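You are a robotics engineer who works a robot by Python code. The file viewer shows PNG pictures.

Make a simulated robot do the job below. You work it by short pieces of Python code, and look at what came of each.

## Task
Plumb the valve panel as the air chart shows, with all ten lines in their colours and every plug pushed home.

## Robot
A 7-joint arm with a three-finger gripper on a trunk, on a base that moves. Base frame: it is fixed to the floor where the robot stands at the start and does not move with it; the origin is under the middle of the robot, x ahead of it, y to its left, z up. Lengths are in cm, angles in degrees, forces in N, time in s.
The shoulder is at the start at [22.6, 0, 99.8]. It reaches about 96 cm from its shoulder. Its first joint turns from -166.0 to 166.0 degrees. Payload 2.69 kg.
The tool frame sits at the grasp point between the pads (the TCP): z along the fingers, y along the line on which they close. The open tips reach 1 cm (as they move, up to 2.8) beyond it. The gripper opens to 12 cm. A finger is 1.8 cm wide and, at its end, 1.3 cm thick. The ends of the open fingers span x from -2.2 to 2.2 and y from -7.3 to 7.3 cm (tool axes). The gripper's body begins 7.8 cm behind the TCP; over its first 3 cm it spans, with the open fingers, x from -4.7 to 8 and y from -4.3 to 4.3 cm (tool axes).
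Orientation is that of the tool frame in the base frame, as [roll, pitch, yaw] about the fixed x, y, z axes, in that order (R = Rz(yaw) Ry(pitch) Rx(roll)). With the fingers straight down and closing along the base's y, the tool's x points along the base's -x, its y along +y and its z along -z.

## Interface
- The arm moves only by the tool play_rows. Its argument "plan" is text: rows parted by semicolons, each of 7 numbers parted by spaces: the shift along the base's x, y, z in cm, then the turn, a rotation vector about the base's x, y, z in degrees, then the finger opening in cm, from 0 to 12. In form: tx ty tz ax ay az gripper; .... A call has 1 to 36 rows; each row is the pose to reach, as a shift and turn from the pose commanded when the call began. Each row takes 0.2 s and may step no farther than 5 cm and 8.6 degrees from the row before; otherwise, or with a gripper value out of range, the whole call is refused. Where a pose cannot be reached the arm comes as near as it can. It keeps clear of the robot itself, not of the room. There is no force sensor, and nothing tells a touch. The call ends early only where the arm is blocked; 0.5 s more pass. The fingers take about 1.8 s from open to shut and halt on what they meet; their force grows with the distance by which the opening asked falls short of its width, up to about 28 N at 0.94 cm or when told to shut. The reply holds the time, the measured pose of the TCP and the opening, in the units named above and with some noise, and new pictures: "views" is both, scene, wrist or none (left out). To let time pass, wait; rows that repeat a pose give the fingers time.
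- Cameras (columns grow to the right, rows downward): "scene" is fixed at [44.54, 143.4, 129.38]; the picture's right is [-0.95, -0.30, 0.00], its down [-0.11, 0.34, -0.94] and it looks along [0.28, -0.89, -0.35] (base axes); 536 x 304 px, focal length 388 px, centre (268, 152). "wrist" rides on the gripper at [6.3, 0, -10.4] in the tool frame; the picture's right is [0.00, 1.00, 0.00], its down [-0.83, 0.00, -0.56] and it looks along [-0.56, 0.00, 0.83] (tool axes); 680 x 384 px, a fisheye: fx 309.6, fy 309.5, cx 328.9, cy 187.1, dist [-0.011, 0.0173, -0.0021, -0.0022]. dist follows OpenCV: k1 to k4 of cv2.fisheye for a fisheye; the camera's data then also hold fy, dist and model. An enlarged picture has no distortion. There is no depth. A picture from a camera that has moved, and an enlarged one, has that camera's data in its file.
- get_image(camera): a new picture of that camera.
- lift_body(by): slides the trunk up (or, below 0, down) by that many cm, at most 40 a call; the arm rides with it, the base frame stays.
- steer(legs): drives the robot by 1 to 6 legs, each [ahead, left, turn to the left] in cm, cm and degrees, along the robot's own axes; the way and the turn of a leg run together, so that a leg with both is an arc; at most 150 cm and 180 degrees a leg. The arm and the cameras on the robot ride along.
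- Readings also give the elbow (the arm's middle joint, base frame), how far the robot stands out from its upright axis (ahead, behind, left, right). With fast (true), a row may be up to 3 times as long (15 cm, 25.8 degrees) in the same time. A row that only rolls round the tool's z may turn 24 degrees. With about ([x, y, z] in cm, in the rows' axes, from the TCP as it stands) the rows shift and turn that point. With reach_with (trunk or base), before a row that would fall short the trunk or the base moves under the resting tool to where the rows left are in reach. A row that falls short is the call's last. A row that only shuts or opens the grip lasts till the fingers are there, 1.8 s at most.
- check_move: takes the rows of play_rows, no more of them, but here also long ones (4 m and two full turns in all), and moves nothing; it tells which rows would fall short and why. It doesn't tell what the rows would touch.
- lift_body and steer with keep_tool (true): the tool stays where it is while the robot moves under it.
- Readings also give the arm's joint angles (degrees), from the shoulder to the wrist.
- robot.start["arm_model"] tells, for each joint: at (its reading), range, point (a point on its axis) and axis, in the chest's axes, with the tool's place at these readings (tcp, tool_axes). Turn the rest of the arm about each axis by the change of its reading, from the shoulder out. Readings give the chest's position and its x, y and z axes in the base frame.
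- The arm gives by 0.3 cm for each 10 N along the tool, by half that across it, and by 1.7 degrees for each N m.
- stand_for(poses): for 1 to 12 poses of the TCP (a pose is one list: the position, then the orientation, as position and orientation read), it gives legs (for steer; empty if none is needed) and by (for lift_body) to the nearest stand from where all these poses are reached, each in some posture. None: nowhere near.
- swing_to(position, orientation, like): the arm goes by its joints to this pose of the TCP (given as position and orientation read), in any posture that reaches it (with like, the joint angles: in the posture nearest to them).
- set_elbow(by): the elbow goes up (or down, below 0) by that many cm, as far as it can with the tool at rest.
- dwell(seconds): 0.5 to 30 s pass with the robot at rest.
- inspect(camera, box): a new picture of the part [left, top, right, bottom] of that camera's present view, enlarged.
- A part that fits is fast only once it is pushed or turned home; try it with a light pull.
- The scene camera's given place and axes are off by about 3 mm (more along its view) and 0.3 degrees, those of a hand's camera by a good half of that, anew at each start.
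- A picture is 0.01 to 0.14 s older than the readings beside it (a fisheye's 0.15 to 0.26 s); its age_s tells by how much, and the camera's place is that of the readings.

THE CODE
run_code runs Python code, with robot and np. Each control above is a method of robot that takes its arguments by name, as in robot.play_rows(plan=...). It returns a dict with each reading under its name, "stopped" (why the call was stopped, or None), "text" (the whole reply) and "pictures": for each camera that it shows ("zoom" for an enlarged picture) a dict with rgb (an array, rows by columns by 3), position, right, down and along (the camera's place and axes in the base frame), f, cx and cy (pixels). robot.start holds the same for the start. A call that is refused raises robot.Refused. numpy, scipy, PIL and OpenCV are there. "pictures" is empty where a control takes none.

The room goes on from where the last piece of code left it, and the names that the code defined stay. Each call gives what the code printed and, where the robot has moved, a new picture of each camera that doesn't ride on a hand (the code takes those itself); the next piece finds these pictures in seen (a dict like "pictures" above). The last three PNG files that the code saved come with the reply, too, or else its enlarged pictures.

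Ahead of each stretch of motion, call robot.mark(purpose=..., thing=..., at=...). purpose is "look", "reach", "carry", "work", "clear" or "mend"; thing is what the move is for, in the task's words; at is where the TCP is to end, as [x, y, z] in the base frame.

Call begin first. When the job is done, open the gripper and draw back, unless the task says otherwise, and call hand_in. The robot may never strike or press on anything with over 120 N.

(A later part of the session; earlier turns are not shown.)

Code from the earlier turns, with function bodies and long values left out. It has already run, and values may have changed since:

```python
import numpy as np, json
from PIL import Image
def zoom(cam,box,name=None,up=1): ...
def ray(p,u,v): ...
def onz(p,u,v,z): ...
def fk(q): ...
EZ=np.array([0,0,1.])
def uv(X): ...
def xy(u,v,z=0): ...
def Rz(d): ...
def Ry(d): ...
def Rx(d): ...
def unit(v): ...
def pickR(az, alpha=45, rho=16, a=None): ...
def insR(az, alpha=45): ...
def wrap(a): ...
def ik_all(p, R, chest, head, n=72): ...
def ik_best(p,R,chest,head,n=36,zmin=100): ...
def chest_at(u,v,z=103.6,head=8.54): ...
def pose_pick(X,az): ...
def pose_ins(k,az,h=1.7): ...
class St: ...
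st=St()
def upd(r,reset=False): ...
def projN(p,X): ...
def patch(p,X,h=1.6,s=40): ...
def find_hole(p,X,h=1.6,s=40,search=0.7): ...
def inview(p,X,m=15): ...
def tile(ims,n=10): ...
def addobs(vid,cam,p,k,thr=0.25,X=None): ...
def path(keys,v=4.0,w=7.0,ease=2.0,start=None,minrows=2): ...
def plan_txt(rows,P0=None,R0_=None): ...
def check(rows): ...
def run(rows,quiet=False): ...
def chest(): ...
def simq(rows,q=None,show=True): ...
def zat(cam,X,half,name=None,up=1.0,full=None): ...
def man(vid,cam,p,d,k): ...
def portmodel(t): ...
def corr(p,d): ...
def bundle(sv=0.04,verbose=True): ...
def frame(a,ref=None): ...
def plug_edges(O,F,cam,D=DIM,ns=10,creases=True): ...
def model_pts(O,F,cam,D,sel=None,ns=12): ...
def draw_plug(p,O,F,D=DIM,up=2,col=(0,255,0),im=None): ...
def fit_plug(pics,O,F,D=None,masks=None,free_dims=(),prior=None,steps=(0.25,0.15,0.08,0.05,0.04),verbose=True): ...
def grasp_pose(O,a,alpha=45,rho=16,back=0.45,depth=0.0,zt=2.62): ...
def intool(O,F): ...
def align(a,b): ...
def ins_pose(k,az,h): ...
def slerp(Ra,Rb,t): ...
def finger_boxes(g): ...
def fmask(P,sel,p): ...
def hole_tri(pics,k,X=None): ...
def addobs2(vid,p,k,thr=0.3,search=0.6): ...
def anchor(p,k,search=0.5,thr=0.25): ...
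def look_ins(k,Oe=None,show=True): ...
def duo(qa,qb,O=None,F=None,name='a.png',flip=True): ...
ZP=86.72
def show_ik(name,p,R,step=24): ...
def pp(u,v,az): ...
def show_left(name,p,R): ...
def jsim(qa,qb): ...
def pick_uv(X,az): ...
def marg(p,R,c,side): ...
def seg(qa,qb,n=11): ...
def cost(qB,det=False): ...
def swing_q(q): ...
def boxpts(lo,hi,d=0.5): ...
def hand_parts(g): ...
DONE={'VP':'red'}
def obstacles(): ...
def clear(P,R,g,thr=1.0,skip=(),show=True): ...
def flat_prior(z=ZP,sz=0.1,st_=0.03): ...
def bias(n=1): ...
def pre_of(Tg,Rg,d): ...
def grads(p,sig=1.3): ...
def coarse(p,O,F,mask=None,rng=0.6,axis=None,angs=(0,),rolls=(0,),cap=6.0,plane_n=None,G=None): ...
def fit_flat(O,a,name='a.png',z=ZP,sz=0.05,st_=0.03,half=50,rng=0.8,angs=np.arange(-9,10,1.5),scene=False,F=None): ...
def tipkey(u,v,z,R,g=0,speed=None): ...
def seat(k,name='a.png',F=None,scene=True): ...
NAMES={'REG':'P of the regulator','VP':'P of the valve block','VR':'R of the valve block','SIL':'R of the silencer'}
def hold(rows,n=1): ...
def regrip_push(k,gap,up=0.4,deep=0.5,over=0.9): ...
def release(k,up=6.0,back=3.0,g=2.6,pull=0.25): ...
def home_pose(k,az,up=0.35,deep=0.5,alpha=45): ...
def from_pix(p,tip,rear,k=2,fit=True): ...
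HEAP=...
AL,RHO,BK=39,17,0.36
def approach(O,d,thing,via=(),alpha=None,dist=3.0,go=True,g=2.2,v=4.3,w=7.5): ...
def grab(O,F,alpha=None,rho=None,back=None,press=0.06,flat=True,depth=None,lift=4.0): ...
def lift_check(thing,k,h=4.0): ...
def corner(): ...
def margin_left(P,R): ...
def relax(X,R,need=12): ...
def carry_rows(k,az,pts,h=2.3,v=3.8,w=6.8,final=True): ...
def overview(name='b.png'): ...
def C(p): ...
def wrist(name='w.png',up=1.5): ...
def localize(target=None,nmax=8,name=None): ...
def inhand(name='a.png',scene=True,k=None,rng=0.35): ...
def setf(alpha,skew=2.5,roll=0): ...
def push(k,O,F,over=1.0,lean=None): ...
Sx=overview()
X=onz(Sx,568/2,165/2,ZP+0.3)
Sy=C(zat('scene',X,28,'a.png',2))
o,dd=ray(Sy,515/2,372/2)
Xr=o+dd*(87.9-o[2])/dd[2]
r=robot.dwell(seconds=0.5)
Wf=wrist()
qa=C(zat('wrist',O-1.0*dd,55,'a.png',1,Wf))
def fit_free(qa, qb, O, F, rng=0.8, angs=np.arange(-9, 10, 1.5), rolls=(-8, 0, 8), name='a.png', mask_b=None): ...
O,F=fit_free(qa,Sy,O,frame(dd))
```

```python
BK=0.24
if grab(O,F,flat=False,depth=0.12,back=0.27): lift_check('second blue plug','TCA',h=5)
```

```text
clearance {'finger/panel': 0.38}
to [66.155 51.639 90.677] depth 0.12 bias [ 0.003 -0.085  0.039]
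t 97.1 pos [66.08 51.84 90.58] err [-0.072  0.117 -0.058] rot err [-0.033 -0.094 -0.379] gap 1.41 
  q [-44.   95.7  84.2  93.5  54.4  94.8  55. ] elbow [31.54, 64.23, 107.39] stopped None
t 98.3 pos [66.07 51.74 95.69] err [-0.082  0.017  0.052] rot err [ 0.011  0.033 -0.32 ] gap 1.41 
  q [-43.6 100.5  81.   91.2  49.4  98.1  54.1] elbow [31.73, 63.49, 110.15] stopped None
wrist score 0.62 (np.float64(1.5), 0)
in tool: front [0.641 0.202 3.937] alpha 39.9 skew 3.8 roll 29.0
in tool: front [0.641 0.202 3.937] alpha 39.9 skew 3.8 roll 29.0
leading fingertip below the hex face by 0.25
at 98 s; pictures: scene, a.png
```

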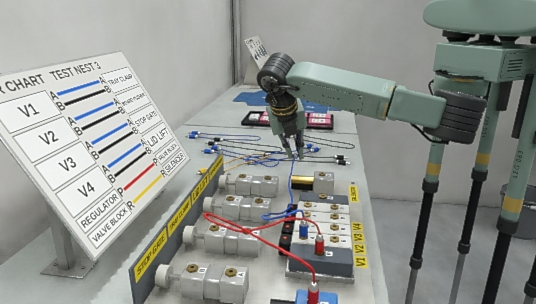

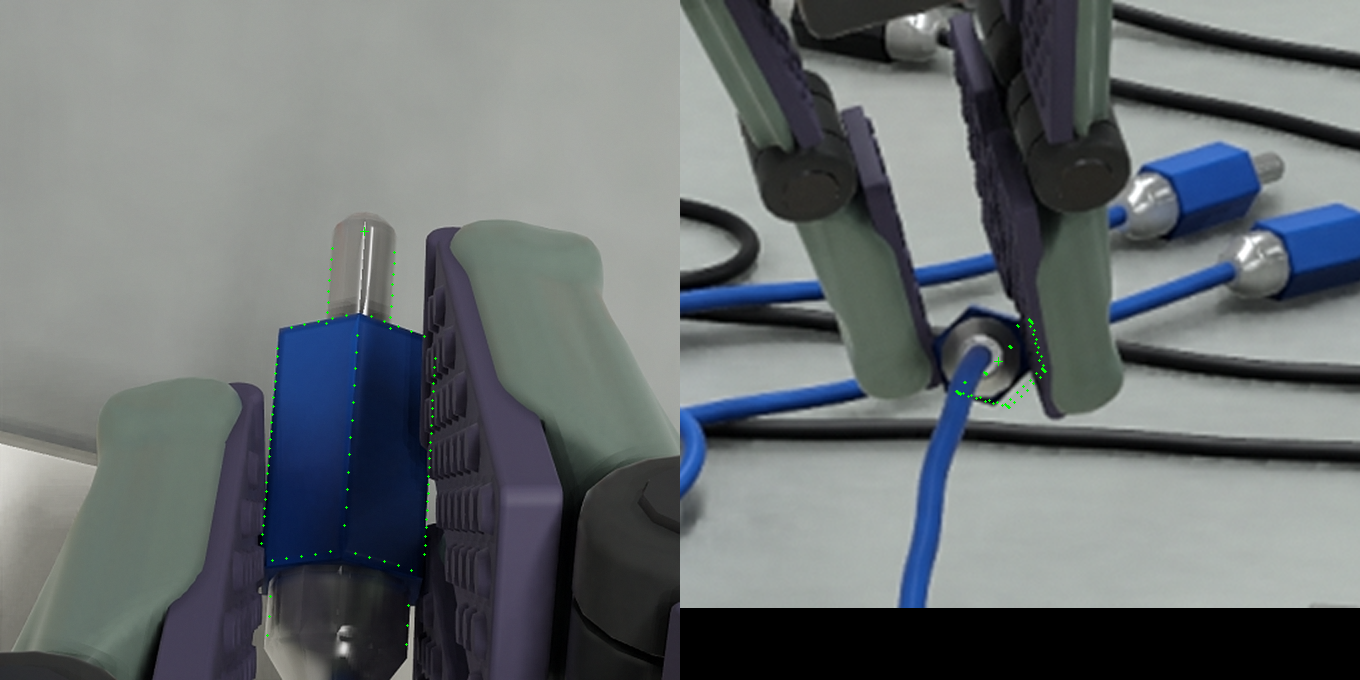

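```python
def soft(rows):
    # a gentle tail, so that the arm is at rest when the wrist picture is taken
    (p0,R0_,g0),(p1,R1,g1)=rows[-2],rows[-1]
    return rows[:-1]+[(p0+0.8*(p1-p0),slerp(R0_,R1,0.8),g1),(p1,R1,g1),(p1,R1,g1),(p1,R1,g1)]
def carry_rows(k,az,pts,h=2.3,v=4.2,w=7.5,final=True):
    Th,Rh=ins_pose(k,az,h); keys=[]
    for u,v_,z,t in pts:
        R=relax(xy(u,v_,z),slerp(st.CR,Rh,t)); keys.append(tipkey(u,v_,z,R))
    if final: keys.append((Th,Rh,0,1.8))
    rows=path(keys,v=v,w=w,ease=2.3)
    if final: rows=soft(rows)
    ok=check(rows); o=simq(rows,show=not ok); print('elbow min z',round(min(x[2][2] for x in o),1),'end q',np.round(o[-1][0]))
    if final: clear(*ins_pose(k,az,0),1.45,thr=1.0)
    return rows,ok
rows,ok=carry_rows('TCA',90,[(76,52,108,0.35),(79,74,116,0.8),(79,86,112,1.0),(78.5,77,104,1.0)],final=False)
if ok: run(rows)
wrist(); Sx=overview()
```

```text
21 rows: every row is in reach
elbow min z 110.8 end q [-41. 118.  92.  70. 103.  90.  95.]
t 103.2 pos [ 66.36  85.81 107.37] err [-0.118  0.018 -0.069] rot err [ 0.093  0.207 -0.331] gap 1.41 
  q [-40.  107.3  78.5  70.7 117.5  99.6  98.2] elbow [33.82, 62.4, 114.68] stopped None
at 104 s; pictures: scene, w.png, b.png
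```

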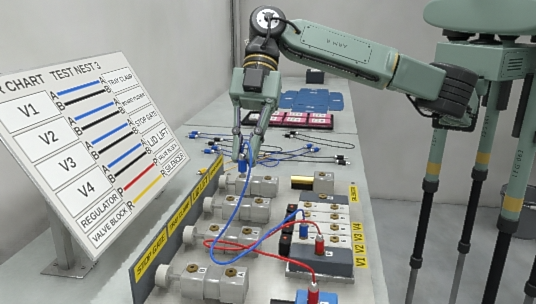

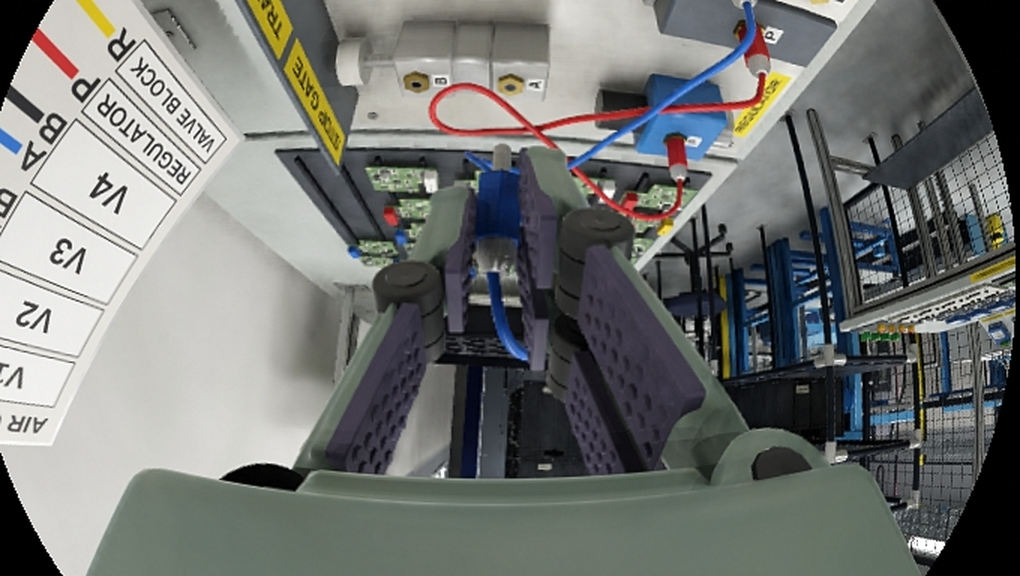

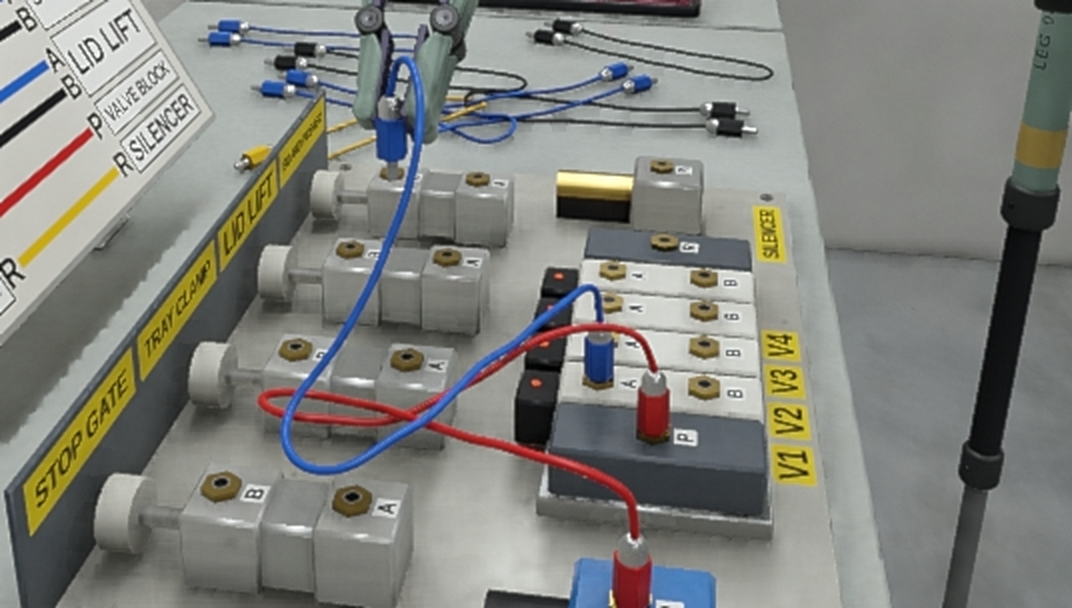

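```python
rows,ok=carry_rows('TCA',90,[])
if ok: run(rows)
O,F=inhand(k='TCA'); corner(); Sx=overview()
```

```text
12 rows: every row is in reach
elbow min z 109.6 end q [-43. 100.  83.  82. 122.  97.  88.]
clearance {'finger/TC': 0.23, 'finger/nutTCA': 0.59}
t 106.0 pos [66.64 83.96 97.17] err [0.118 0.034 0.002] rot err [-0.004  0.187 -0.431] gap 1.41 
  q [-43.1  99.6  83.1  82.2 121.8  97.1  88.3] elbow [32.55, 64.0, 109.75] stopped None
localize {'TCA': np.float64(0.002), 'V2A': np.float64(0.006), 'TCB': np.float64(0.007), 'V2B': np.float64(0.002), 'V1B': np.float64(0.006), 'SGA': np.float64(0.813), 'SGB': np.float64(0.016)} 
  shift uv [0.096 0.039 0.079] in cam [-0.101  0.08   0.017] turn [-0.123  0.106 -0.002]
wrist score 0.63 (np.float64(-1.5), 0)
in tool: front [0.667 0.187 3.877] alpha 40.0 skew 2.9 roll 29.5
wrist only: tip-hole [0.136 0.104 1.082]
scene score 0.65 slide 0.07 tip 1.0 weight 59.6
fit O [66.323 86.119 93.774] axis [ 0.    -0.009 -1.   ] q [(43, 72, 0.006), (41, 88, 0.008)] {}
in tool: front [0.644 0.198 3.944] alpha 40.4 skew 3.7 roll 29.7
tip-hole [0.108 0.155 1.044] tilt [-0.055 -0.503]
leading fingertip below the hex face by 0.26
at 106 s; pictures: scene, a.png, b.png
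```

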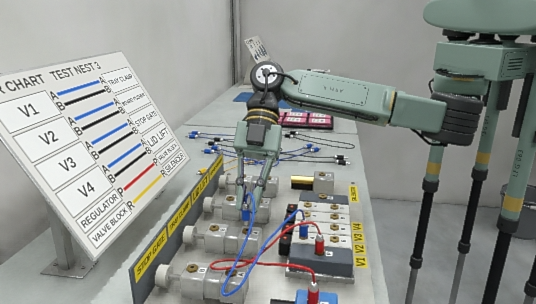

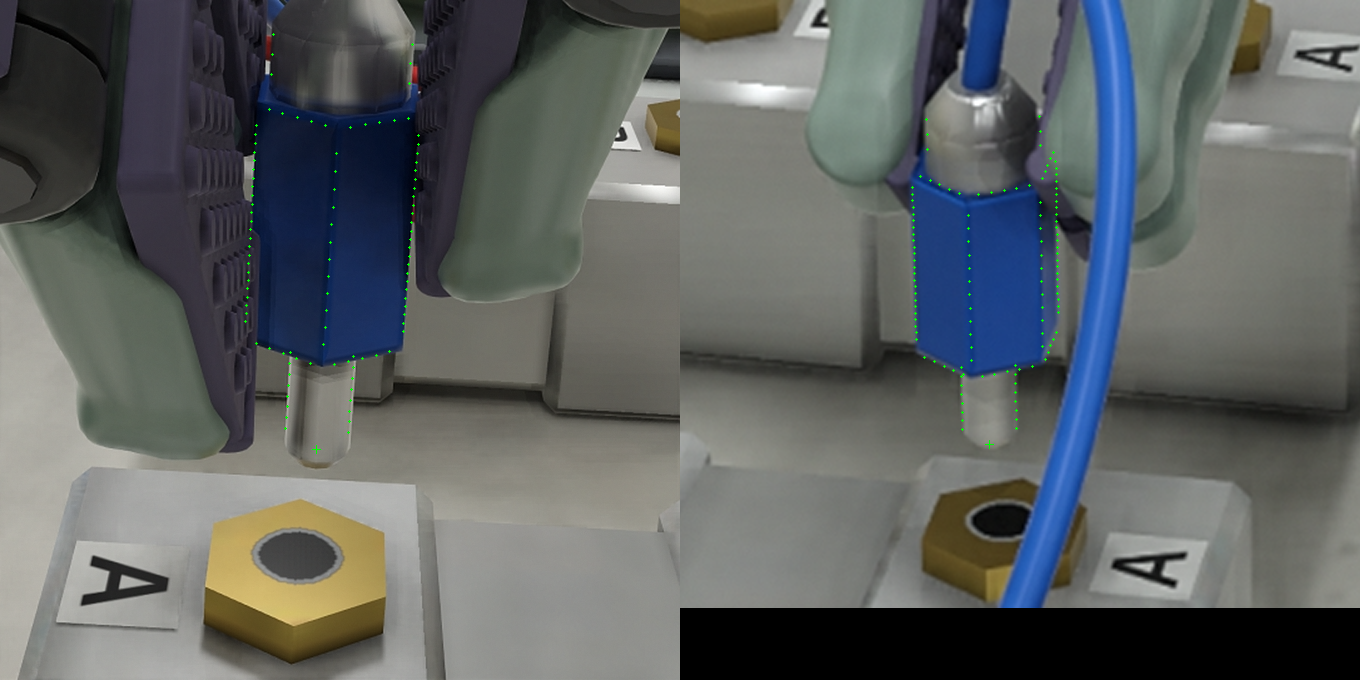

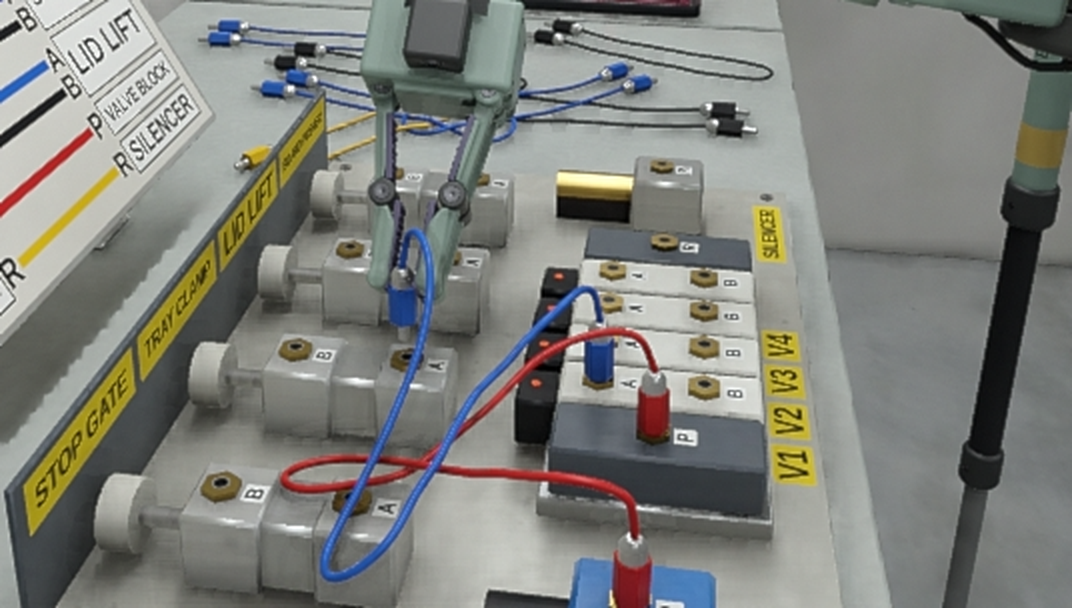

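```python
push('TCA',O,F); seat('TCA')
```

```text
leading fingertip below the hex face by 0.26
t 108.9 pos [66.4  83.75 94.76] err [-0.039  0.036  0.954] rot err [ 1.247  0.068 -0.419] gap 1.38 
  q [-44.   97.9  85.5  85.4 124.4  95.8  85.2] elbow [31.57, 64.19, 108.43] stopped None
front by hand [-0.083  0.014 -0.046]
scene gap -0.01 score 0.63 roll -8
at 109 s; pictures: scene, a.png
```

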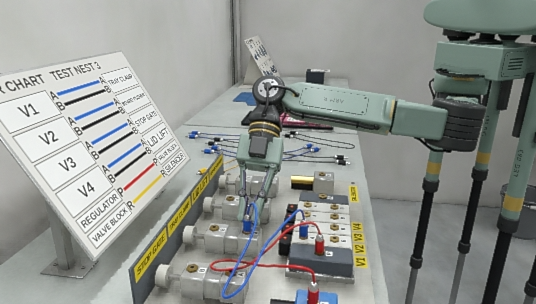

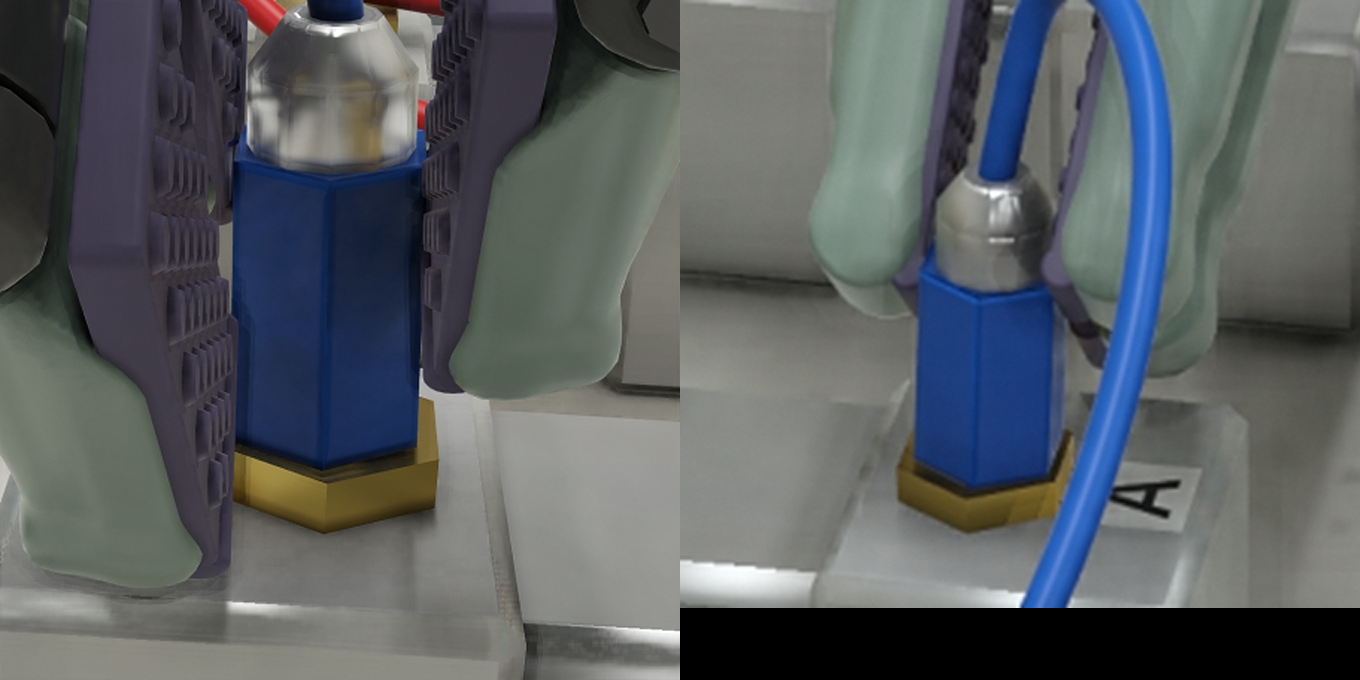

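```python
run(release('TCA',up=8,back=5)); DONE['TCA']='blue'
def approach(O,d,thing,via=(),alpha=None,dist=3.0,go=True,g=2.2,v=4.3,w=7.5):
    alpha=AL if alpha is None else alpha
    Tg,Rg=grasp_pose(O,d,alpha=alpha,rho=RHO,back=BK); clear(Tg,Rg,2.2,thr=0.8,skip=('bench',))
    P=pre_of(Tg,Rg,dist)
    keys=[(p,slerp(st.CR,Rg,t),g) for p,t in via]+[(pre_of(Tg,Rg,dist+6),slerp(st.CR,Rg,0.97),g),(P,Rg,g,2.5)]
    rows=soft(path(keys,v=v,w=w,ease=2.2)); ok=check(rows); o=simq(rows,show=not ok); print('elbow min z',round(min(x[2][2] for x in o),1),'end q',np.round(o[-1][0]))
    bad={}
    for p,R,g_ in rows[2::2]: bad.update(clear(p,R,g_,thr=0.6,show=False))
    if bad: print('path passes close to',bad)
    if ok and go and not bad:
        robot.mark(purpose='reach',thing=thing,at=[float(x) for x in Tg]); run(rows)
    return rows,ok and not bad
def scene_plug(O,d,name=None,half=22):
    q=C(zat('scene',O-1.0*d,half)); O1,F1,sc,an=coarse(q,O,frame(d),None,1.0,EZ,np.arange(-18,19,3),plane_n=EZ)
    print('scene score',round(sc,2),an,'uv',uv(O1),'az',np.degrees(np.arctan2(*uv(F1[:,2])[1::-1])).round(1))
    if name: Image.fromarray(draw_plug(q,O1,F1,up=2)).save(name)
    return O1,F1[:,2]
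O,d=scene_plug(*HEAP['bluFF2'])
rows,ok=approach(O,d,'blue line for V3 A',via=[(xy(82,48,108),0.3)])
if ok: O,F=fit_flat(O,d,rng=1.2,angs=np.arange(-14,15,2)); wrist()
```

```text
t 111.8 pos [ 66.73  78.64 103.01] err [-0.073 -0.087 -0.046] rot err [ 0.123  0.064 -0.423] gap 2.6 
  q [-42.8 106.8  81.3  87.4 114.7 102.3  83.9] elbow [32.21, 62.74, 113.97] stopped None
scene score 0.73 (np.int64(0), 0) uv [112.595  11.201  86.72 ] az 9.0
clearance {}
26 rows: every row is in reach
elbow min z 96.4 end q [  8.  77.  70.  79. 144.  68. -67.]
t 117.0 pos [104.8   27.73  91.66] err [-0.072 -0.119  0.042] rot err [ 0.05   0.168 -0.109] gap 2.15 
  q [  5.7  87.2  82.8  79.2 134.8  61.  -75.8] elbow [56.73, 47.44, 102.01] stopped None
fit O [109.673  27.484  86.736] axis [ 0.965  0.261 -0.009] q [(63, 88, 0.003)] {}
score 0.62 (np.int64(-2), 0) uv [112.538  10.893  86.736] az 6.6 moved [-0.011 -0.313  0.016]
at 117 s; pictures: scene, a.png, w.png
```

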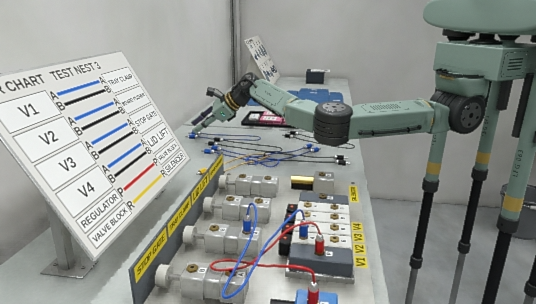

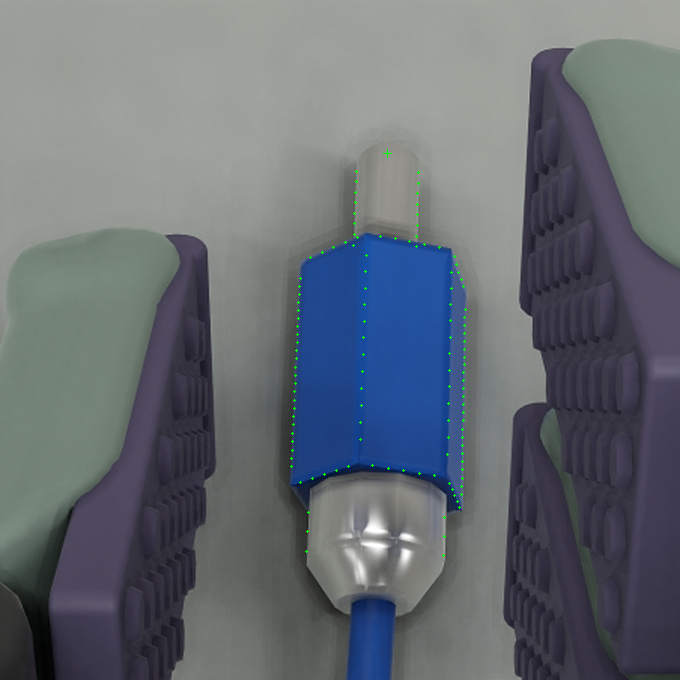

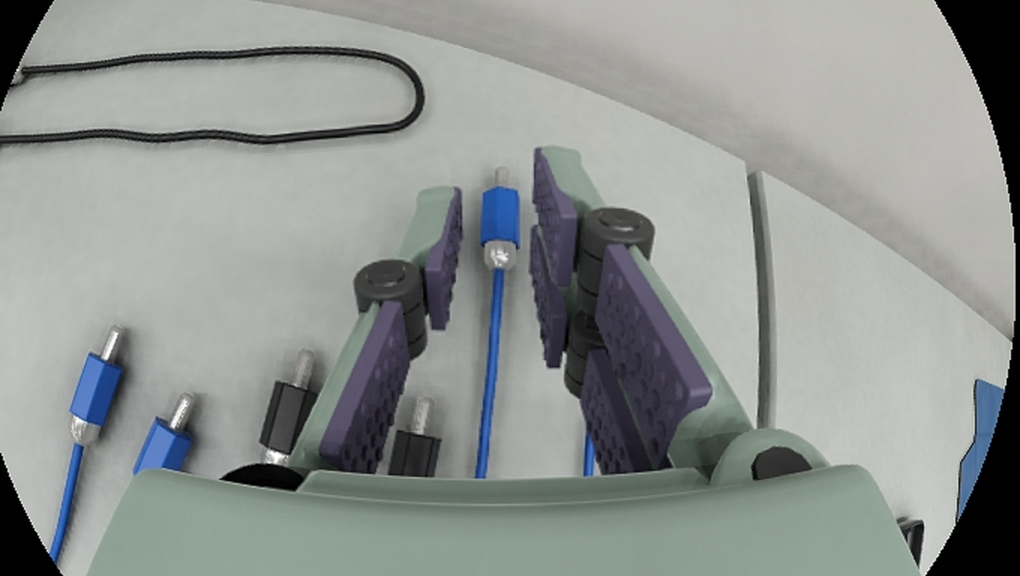

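```python
def grab(O,F,alpha=None,rho=None,back=None,press=0.06,flat=True,depth=None):
    alpha=AL if alpha is None else alpha; rho=RHO if rho is None else rho; back=BK if back is None else back
    wrist(None)
    a=unit([F[0,2],F[1,2],0]) if flat else F[:,2]; O=np.r_[O[:2],ZP if flat else O[2]]
    Tg,Rg=grasp_pose(O,a,alpha=alpha,rho=rho,back=back)
    if depth is None:
        low=(Tg+Rg@np.array([-2.2,0.75,2.74]))[2]; nz=abs((Rg@np.array([-np.cos(np.radians(alpha)),0,np.sin(np.radians(alpha))]))[2])
        depth=min((low-(86.0-press))/nz,0.45)
    Tg,Rg=grasp_pose(O,a,alpha=alpha,rho=rho,back=back,depth=depth)
    clear(Tg,Rg,2.2,thr=0.5,skip=('bench',))
    P=Tg-(st.T-st.CP); print('to',Tg,'depth',round(depth,2),'bias',st.T-st.CP)
    d=np.linalg.norm(P-st.CP)
    rows=path([(pre_of(P,Rg,min(0.9,d/2)),Rg,st.g,1.3),(P,Rg,st.g,0.5)],ease=1.2)
    run(rows+[(P,Rg,st.g),(P,Rg,0.0),(P,Rg,0.0)])
    st.o=Rg.T@(O-Tg)+np.array([0.07,0.14,-0.07]); setf(alpha+1,2.8)
    inhand(scene=False); corner()
    if not 1.25<st.gap<1.6: print('!! odd opening'); return False
    return True
grab(O,F)
```

```text
clearance {}
to [106.18   27.262  89.005] depth -0.04 bias [-0.032 -0.024 -0.077]
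t 119.2 pos [106.33  27.4   89.11] err [0.118 0.114 0.028] rot err [ 0.167  0.242 -0.001] gap 1.44 
  q [  7.5  85.2  83.7  74.9 134.9  56.7 -72.7] elbow [57.54, 47.02, 100.68] stopped None
wrist score 0.56 (np.float64(0.0), 0)
in tool: front [0.325 0.175 3.899] alpha 40.7 skew 3.5 roll 27.3
in tool: front [0.325 0.175 3.899] alpha 40.7 skew 3.5 roll 27.3
leading fingertip below the hex face by 0.51
at 119 s; pictures: scene, a.png
```

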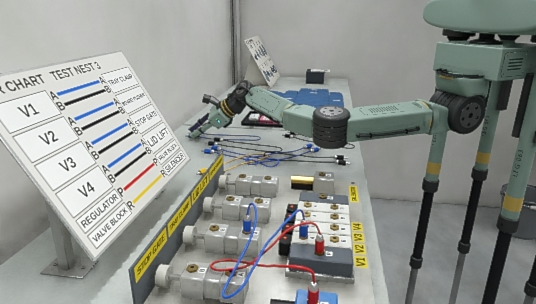

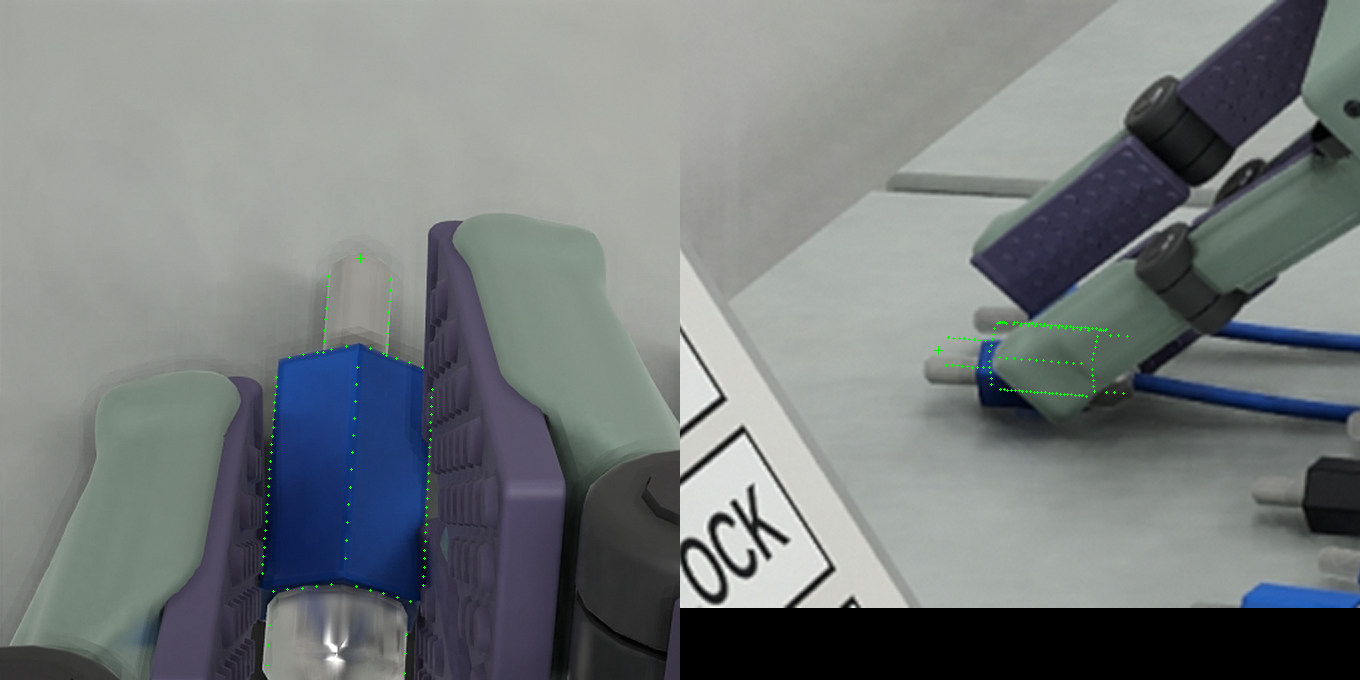

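```python
def carry(k,az,pts,thing,**kw):
    O=st.T+st.R@st.o; u=uv(O)
    R0_=st.CR; Th,Rh=ins_pose(k,az,2.3); keys=[(st.CP+3.0*EZ,st.CR,0,2.5)]
    for u,v_,z,t in pts: keys.append(tipkey(u,v_,z,relax(xy(u,v_,z),slerp(R0_,Rh,t))))
    final=kw.get('final',True)
    if final: keys.append((Th,Rh,0,1.8))
    for v,w in ((3.8,6.8),(4.2,7.5),(4.6,8.1)):
        rows=path(keys,v=v,w=w,ease=2.2); rows=soft(rows) if final else rows
        if len(rows)<=36: break
    if len(rows)>36 and len(rows)<=39 and final: rows=rows[:36] if len(rows)-36<=2 else rows
    ok=check(rows); o=simq(rows,show=not ok); print('elbow min z',round(min(x[2][2] for x in o),1),'end q',np.round(o[-1][0]))
    clear(*ins_pose(k,az,0),1.45,thr=0.8)
    bad={}
    for p,R,g_ in rows[3::2]: bad.update(clear(p,R,1.45,thr=0.6,show=False))
    if bad: print('path passes close to',bad)
    if ok and not bad and kw.get('go',True):
        robot.mark(purpose='carry',thing=thing+' to port '+NAMES[k],at=[float(x) for x in Th]); return run(rows)
    return False
ok=carry('V3A',55,[(100,11,108,0.15),(78,20,118,0.45),(68,44,117,0.8),(67,61,104,0.98)],'blue line',go=False)
```

```text
36 rows: every row is in reach
elbow min z 101.0 end q [-71.  86.  69. 123. 119.  92. 113.]
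clearance {'finger/block': -0.02, 'finger/nutV3A': 0.54}
at 119 s; pictures: scene
```

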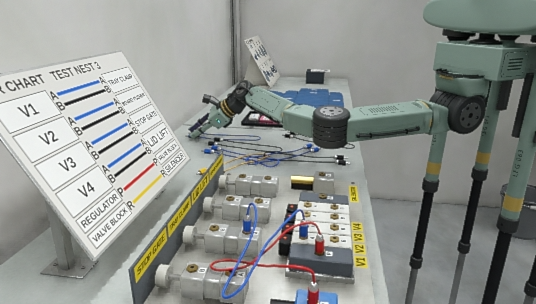

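```python
ok=carry('V3A',55,[(100,11,108,0.15),(78,20,118,0.45),(68,44,117,0.8),(67,61,104,0.98)],'blue line')
upd(robot.dwell(seconds=0.5))
O,F=inhand(k='V3A'); corner(); Sx=overview()
```

```text
36 rows: every row is in reach
elbow min z 101.0 end q [-71.  86.  69. 123. 119.  92. 113.]
clearance {'finger/block': -0.02, 'finger/nutV3A': 0.54}
t 126.9 pos [56.19 74.56 96.87] err [ 0.013  0.084 -0.032] rot err [ 0.369  0.225 -0.153] gap 1.44 
  q [-73.5  93.2  73.  122.3 115.6  85.6 110.2] elbow [13.29, 62.37, 106.14] stopped None
t 127.5 pos [56.2  74.57 96.85] err [ 0.023  0.094 -0.052] rot err [ 0.369  0.225 -0.153] gap 1.44 
  q [-73.5  93.2  73.  122.3 115.6  85.5 110.2] elbow [13.29, 62.37, 106.14] stopped None
localize {'V4A': np.float64(0.007), 'V3B': np.float64(0.004), 'V3A': np.float64(0.002), 'V2B': np.float64(0.706), 'V1B': np.float64(0.771), 'LLA': np.float64(0.002)} 
  shift uv [0.095 0.143 0.017] in cam [0.002 0.062 0.16 ] turn [-0.032  0.016  0.099]
wrist score 0.67 (np.float64(-1.5), 0)
in tool: front [0.362 0.152 3.833] alpha 40.8 skew 2.4 roll 26.8
wrist only: tip-hole [0.072 0.04  0.955]
scene score 0.69 slide 0.15 tip 0.0 weight 58.2
fit O [57.319 76.691 93.633] axis [ 0.013 -0.006 -1.   ] q [(53, 88, 0.005), (40, 88, 0.006)] {}
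in tool: front [0.306 0.148 3.953] alpha 40.8 skew 2.4 roll 26.4
tip-hole [0.147 0.134 0.902] tilt [ 0.695 -0.453]
leading fingertip below the hex face by 0.46
at 128 s; pictures: scene, a.png, b.png
```

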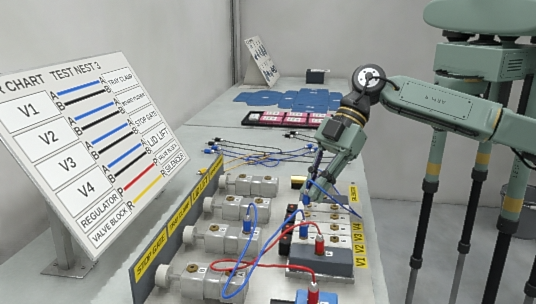

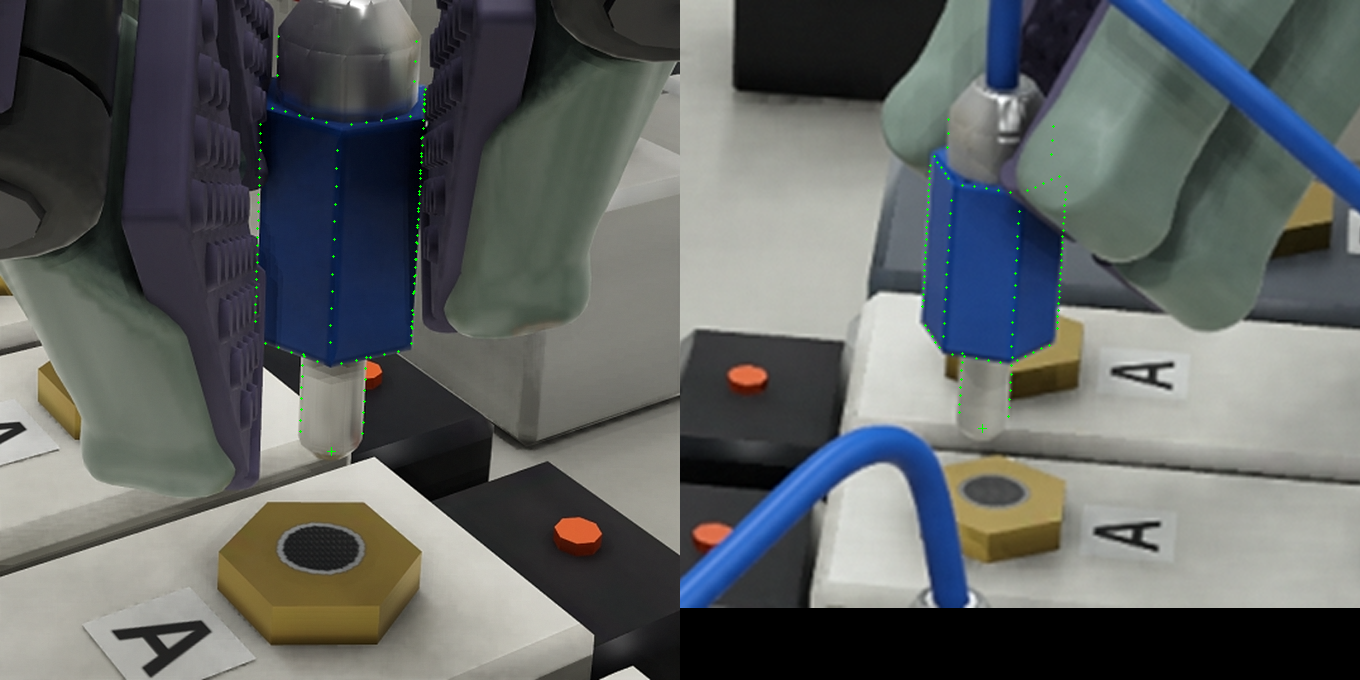

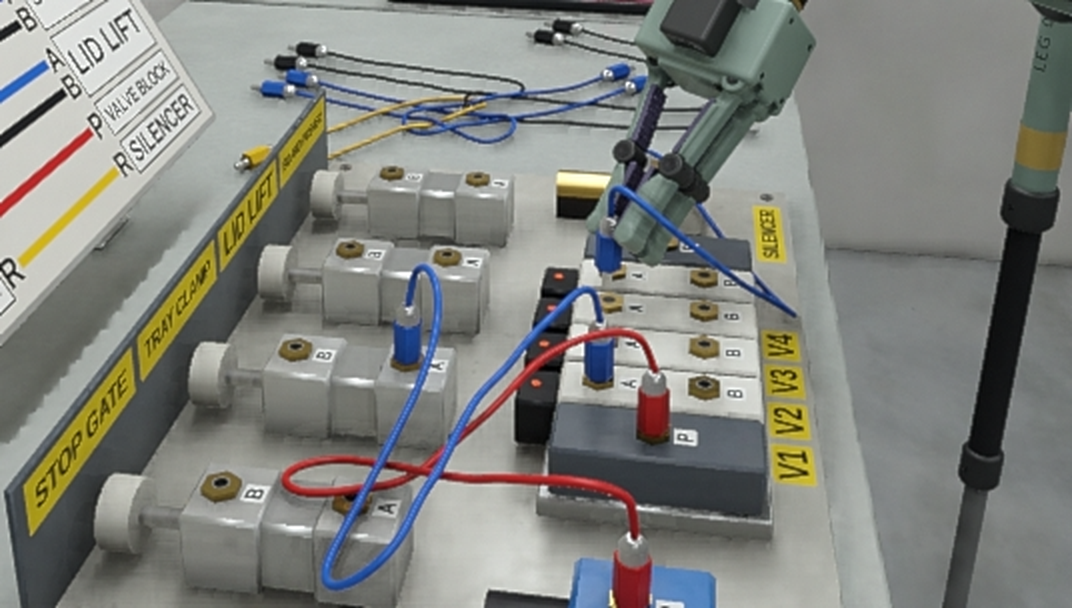

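```python
push('V3A',O,F,lean=5.0); seat('V3A')
```

```text
t 130.2 pos [56.17 74.35 94.65] err [-0.056 -0.149  0.754] rot err [ 1.199 -0.541 -0.091] gap 1.42 
  q [-72.5  92.8  75.1 120.4 113.7  85.9 111.2] elbow [13.83, 62.96, 105.96] stopped None
front by hand [-0.036  0.037 -0.008]
scene gap -0.01 score 0.6 roll -4
at 130 s; pictures: scene, a.png
```

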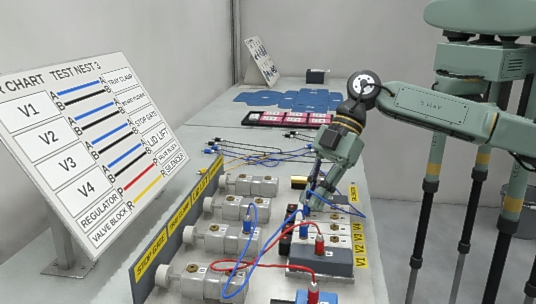

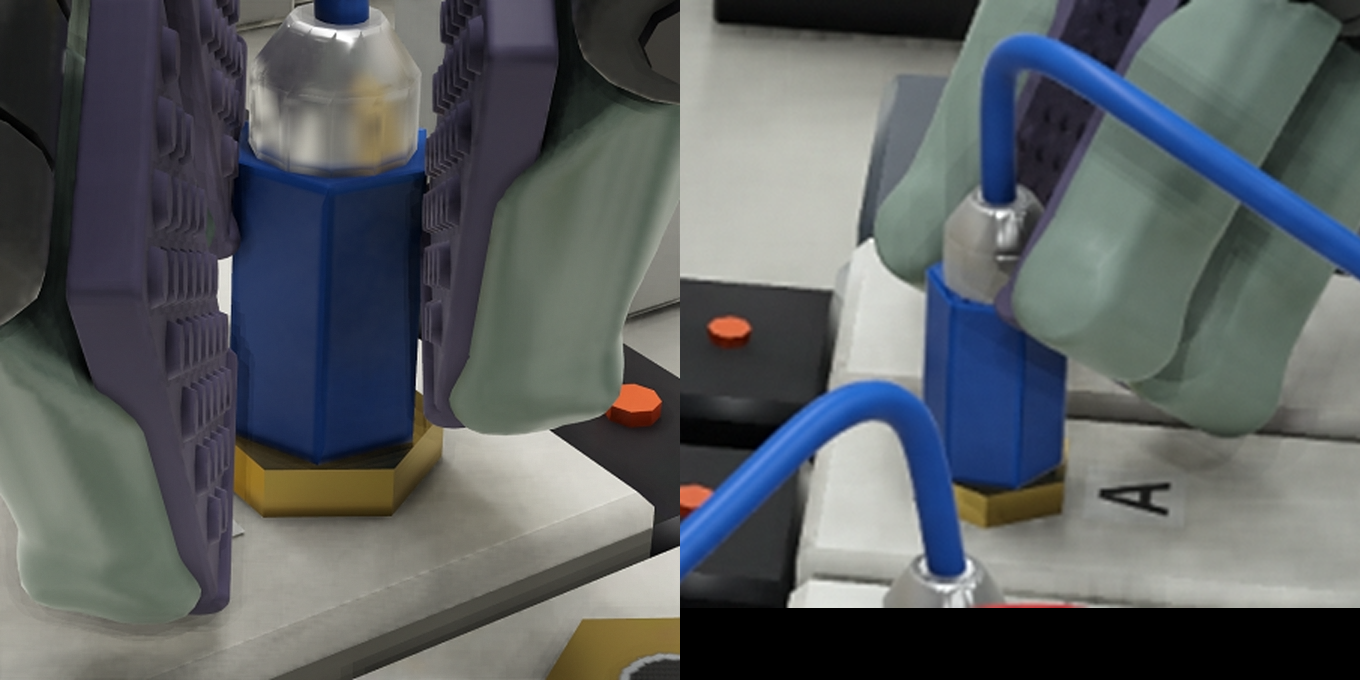

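```python
def release(k,up=9.0,back=6.0,g=2.4,pull=0.25,slide=2.5):
    hdir=unit(st.Ral[:,2]*[1,1,0]); P0=st.Pal+pull*EZ; P1=P0+up*EZ-back*hdir
    robot.mark(purpose='clear',thing='plug in port '+NAMES[k],at=[float(x) for x in P1])
    rows=path([(P0,st.Ral,0,0.6)],ease=0.8)+[(P0,st.Ral,0),(P0,st.Ral,g)]
    rows+=path([(P0+slide*EZ-slide*hdir,st.Ral,g,1.6),(P1,st.Ral,g,3.0)],ease=1.5,start=(P0,st.Ral,g))
    return rows
run(release('V3A',up=10,back=6)); DONE['V3A']='blue'
Sx=overview(); Sy=C(zoom('scene',[280,140,370,195],'a.png',2))
```

```text
t 133.3 pos [ 53.28  69.46 104.97] err [-0.003  0.189 -0.176] rot err [ 0.447 -0.022 -0.073] gap 2.39 
  q [-74.   99.9  60.  122.6  98.9  95.9 110.4] elbow [13.15, 61.48, 110.82] stopped None
at 133 s; pictures: scene, b.png, a.png
```

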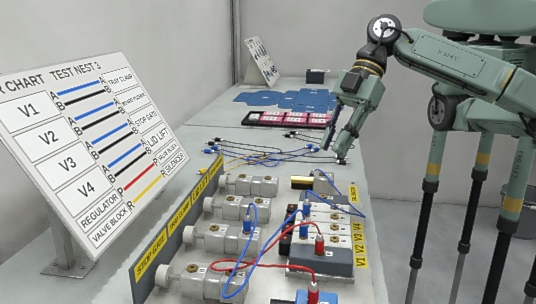

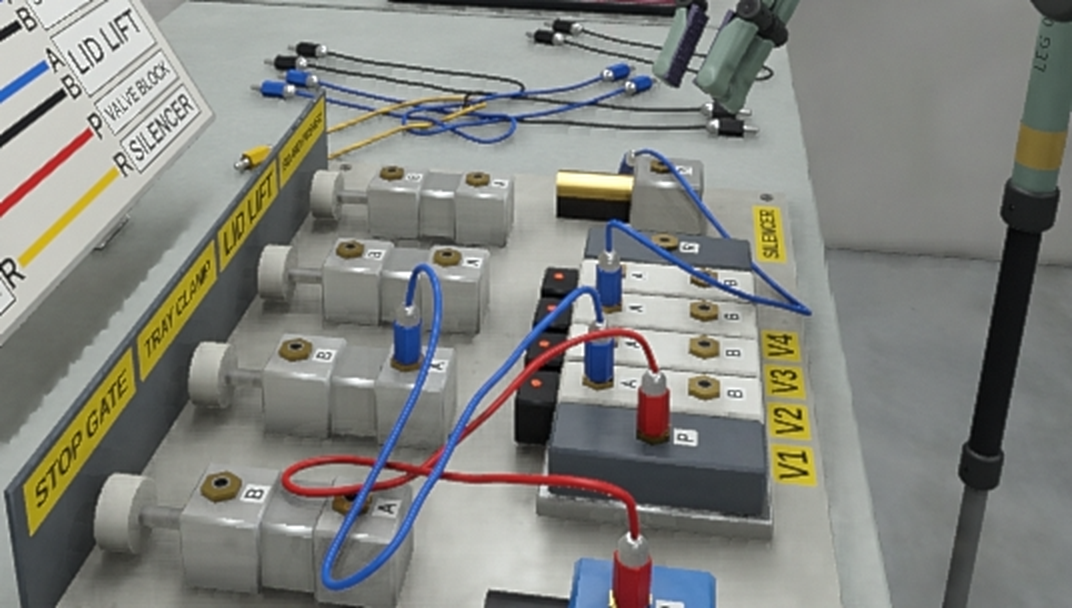

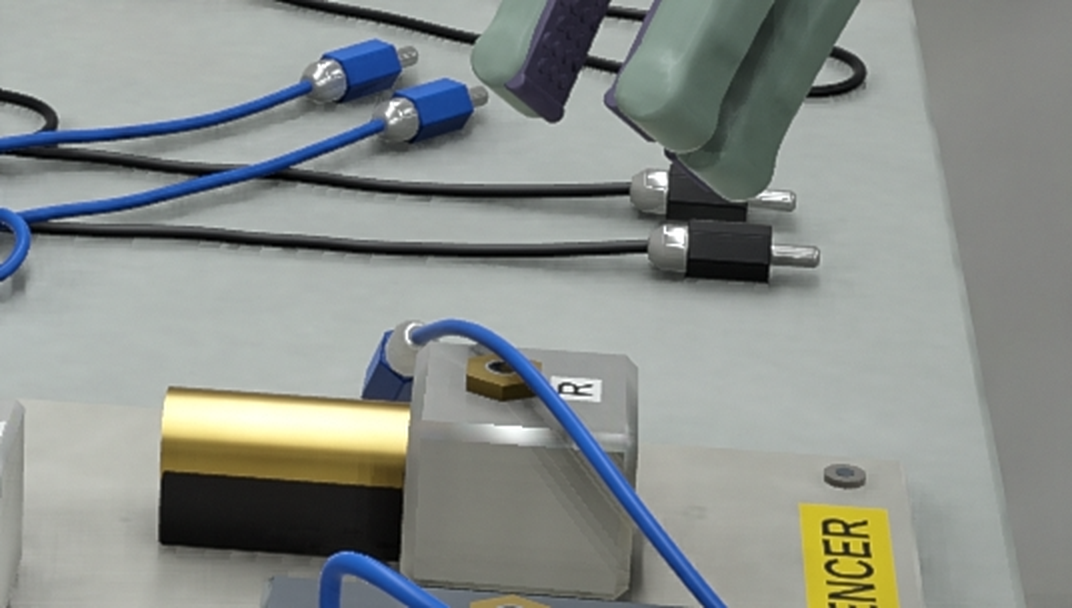

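```python
Sy=C(zoom('scene',[300,160,334,182],'b.png',2))
# try poses with the pin on the bench or the panel, and score them on the scene picture
G=grads(Sy); out=[]
o,dd=ray(C(zoom('scene',[280,140,370,195])),402/2,355/2)
for v in (40,41,42,43):
    Xr=o+dd*(v-uv(o)[1])/uv(dd)[1]; print(v,uv(Xr))
Xr=o+dd*(41.5-uv(o)[1])/uv(dd)[1]
for dip in range(25,80,6):
    for az in range(-110,-40,8):
        d=xy(np.cos(np.radians(az))*np.cos(np.radians(dip)),np.sin(np.radians(az))*np.cos(np.radians(dip)),-np.sin(np.radians(dip)))
        O1,F1,sc,an=coarse(Sy,Xr+2.3*d,frame(d),None,0.5,None,(0,),rolls=(0,15,30,45),G=G); out.append((sc,dip,az,an[1],O1,F1))
out.sort(key=lambda t:-t[0])
for t in out[:6]: print(round(t[0],3),t[1:4],uv(t[4]))
Image.fromarray(draw_plug(Sy,out[0][4],out[0][5],up=2)).save('a.png')
```

```text
40 [67.833 40.    88.659]
41 [67.805 41.    89.089]
42 [67.776 42.    89.519]
43 [67.748 43.    89.949]
0.547 (25, -86, 15) [67.944 39.598 87.866]
0.509 (31, -78, 15) [68.307 39.744 87.706]
0.475 (43, -62, 15) [68.245 39.935 87.809]
0.468 (31, -86, 45) [67.846 39.561 88.012]
0.466 (25, -78, 45) [67.911 39.588 87.867]
0.465 (31, -94, 0) [67.879 39.684 87.813]
at 133 s; pictures: b.png, a.png
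```

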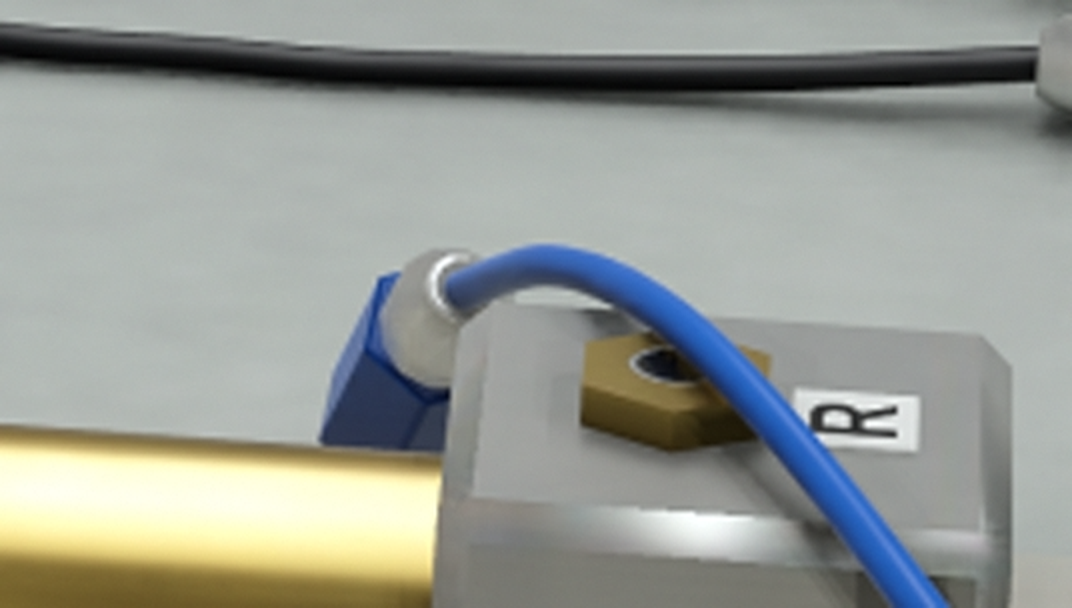

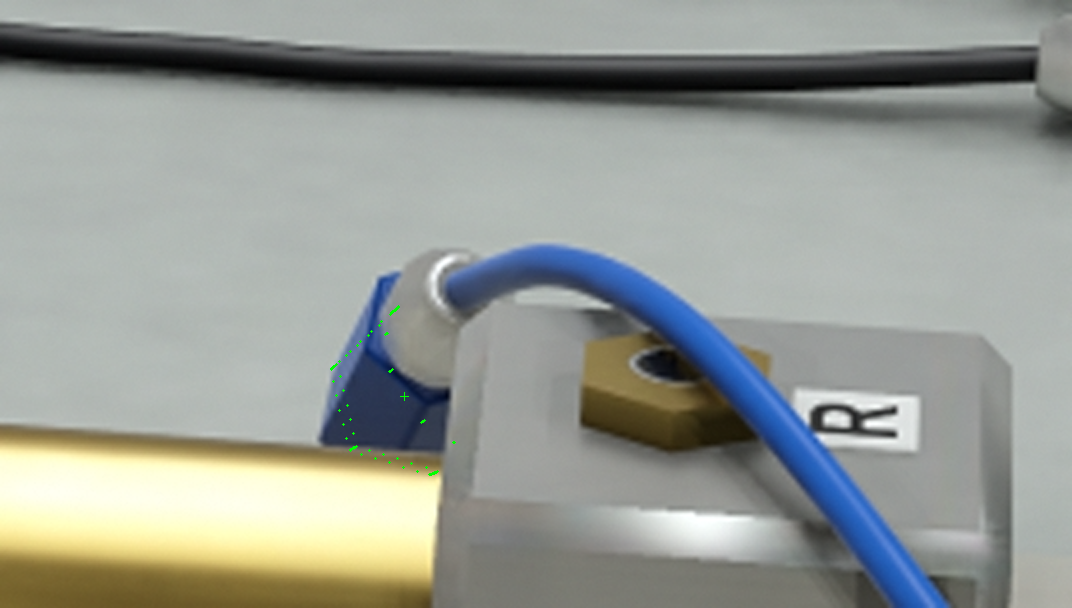

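```python
def dirv(az,dip): return xy(np.cos(np.radians(az))*np.cos(np.radians(dip)),np.sin(np.radians(az))*np.cos(np.radians(dip)),-np.sin(np.radians(dip)))
o,dd=ray(Sy,437/2,335/2); Xr=o+dd*(89.0-o[2])/dd[2]; print(uv(Xr)); d=dirv(-70,51); O=Xr+2.2*d
rows,ok=approach(O,d,'second plug of the blue line',via=[(xy(66,52,106),0.55)],dist=5.0)
Wf=wrist(); qa=C(zat('wrist',O-1.0*d,55,'a.png',1,Wf))
```

```text
[67.672 40.77  89.   ]
clearance {}
18 rows: every row is in reach
elbow min z 111.6 end q [-40. 106.  79. 104.  62. 102.  23.]
t 136.9 pos [64.18 48.6  95.58] err [-0.011  0.078 -0.051] rot err [ 0.192 -0.103 -0.281] gap 2.17 
  q [-40.5 107.4  80.3 104.6  61.5 100.1  23.7] elbow [33.63, 62.37, 114.95] stopped None
at 137 s; pictures: scene, w.png, a.png
```

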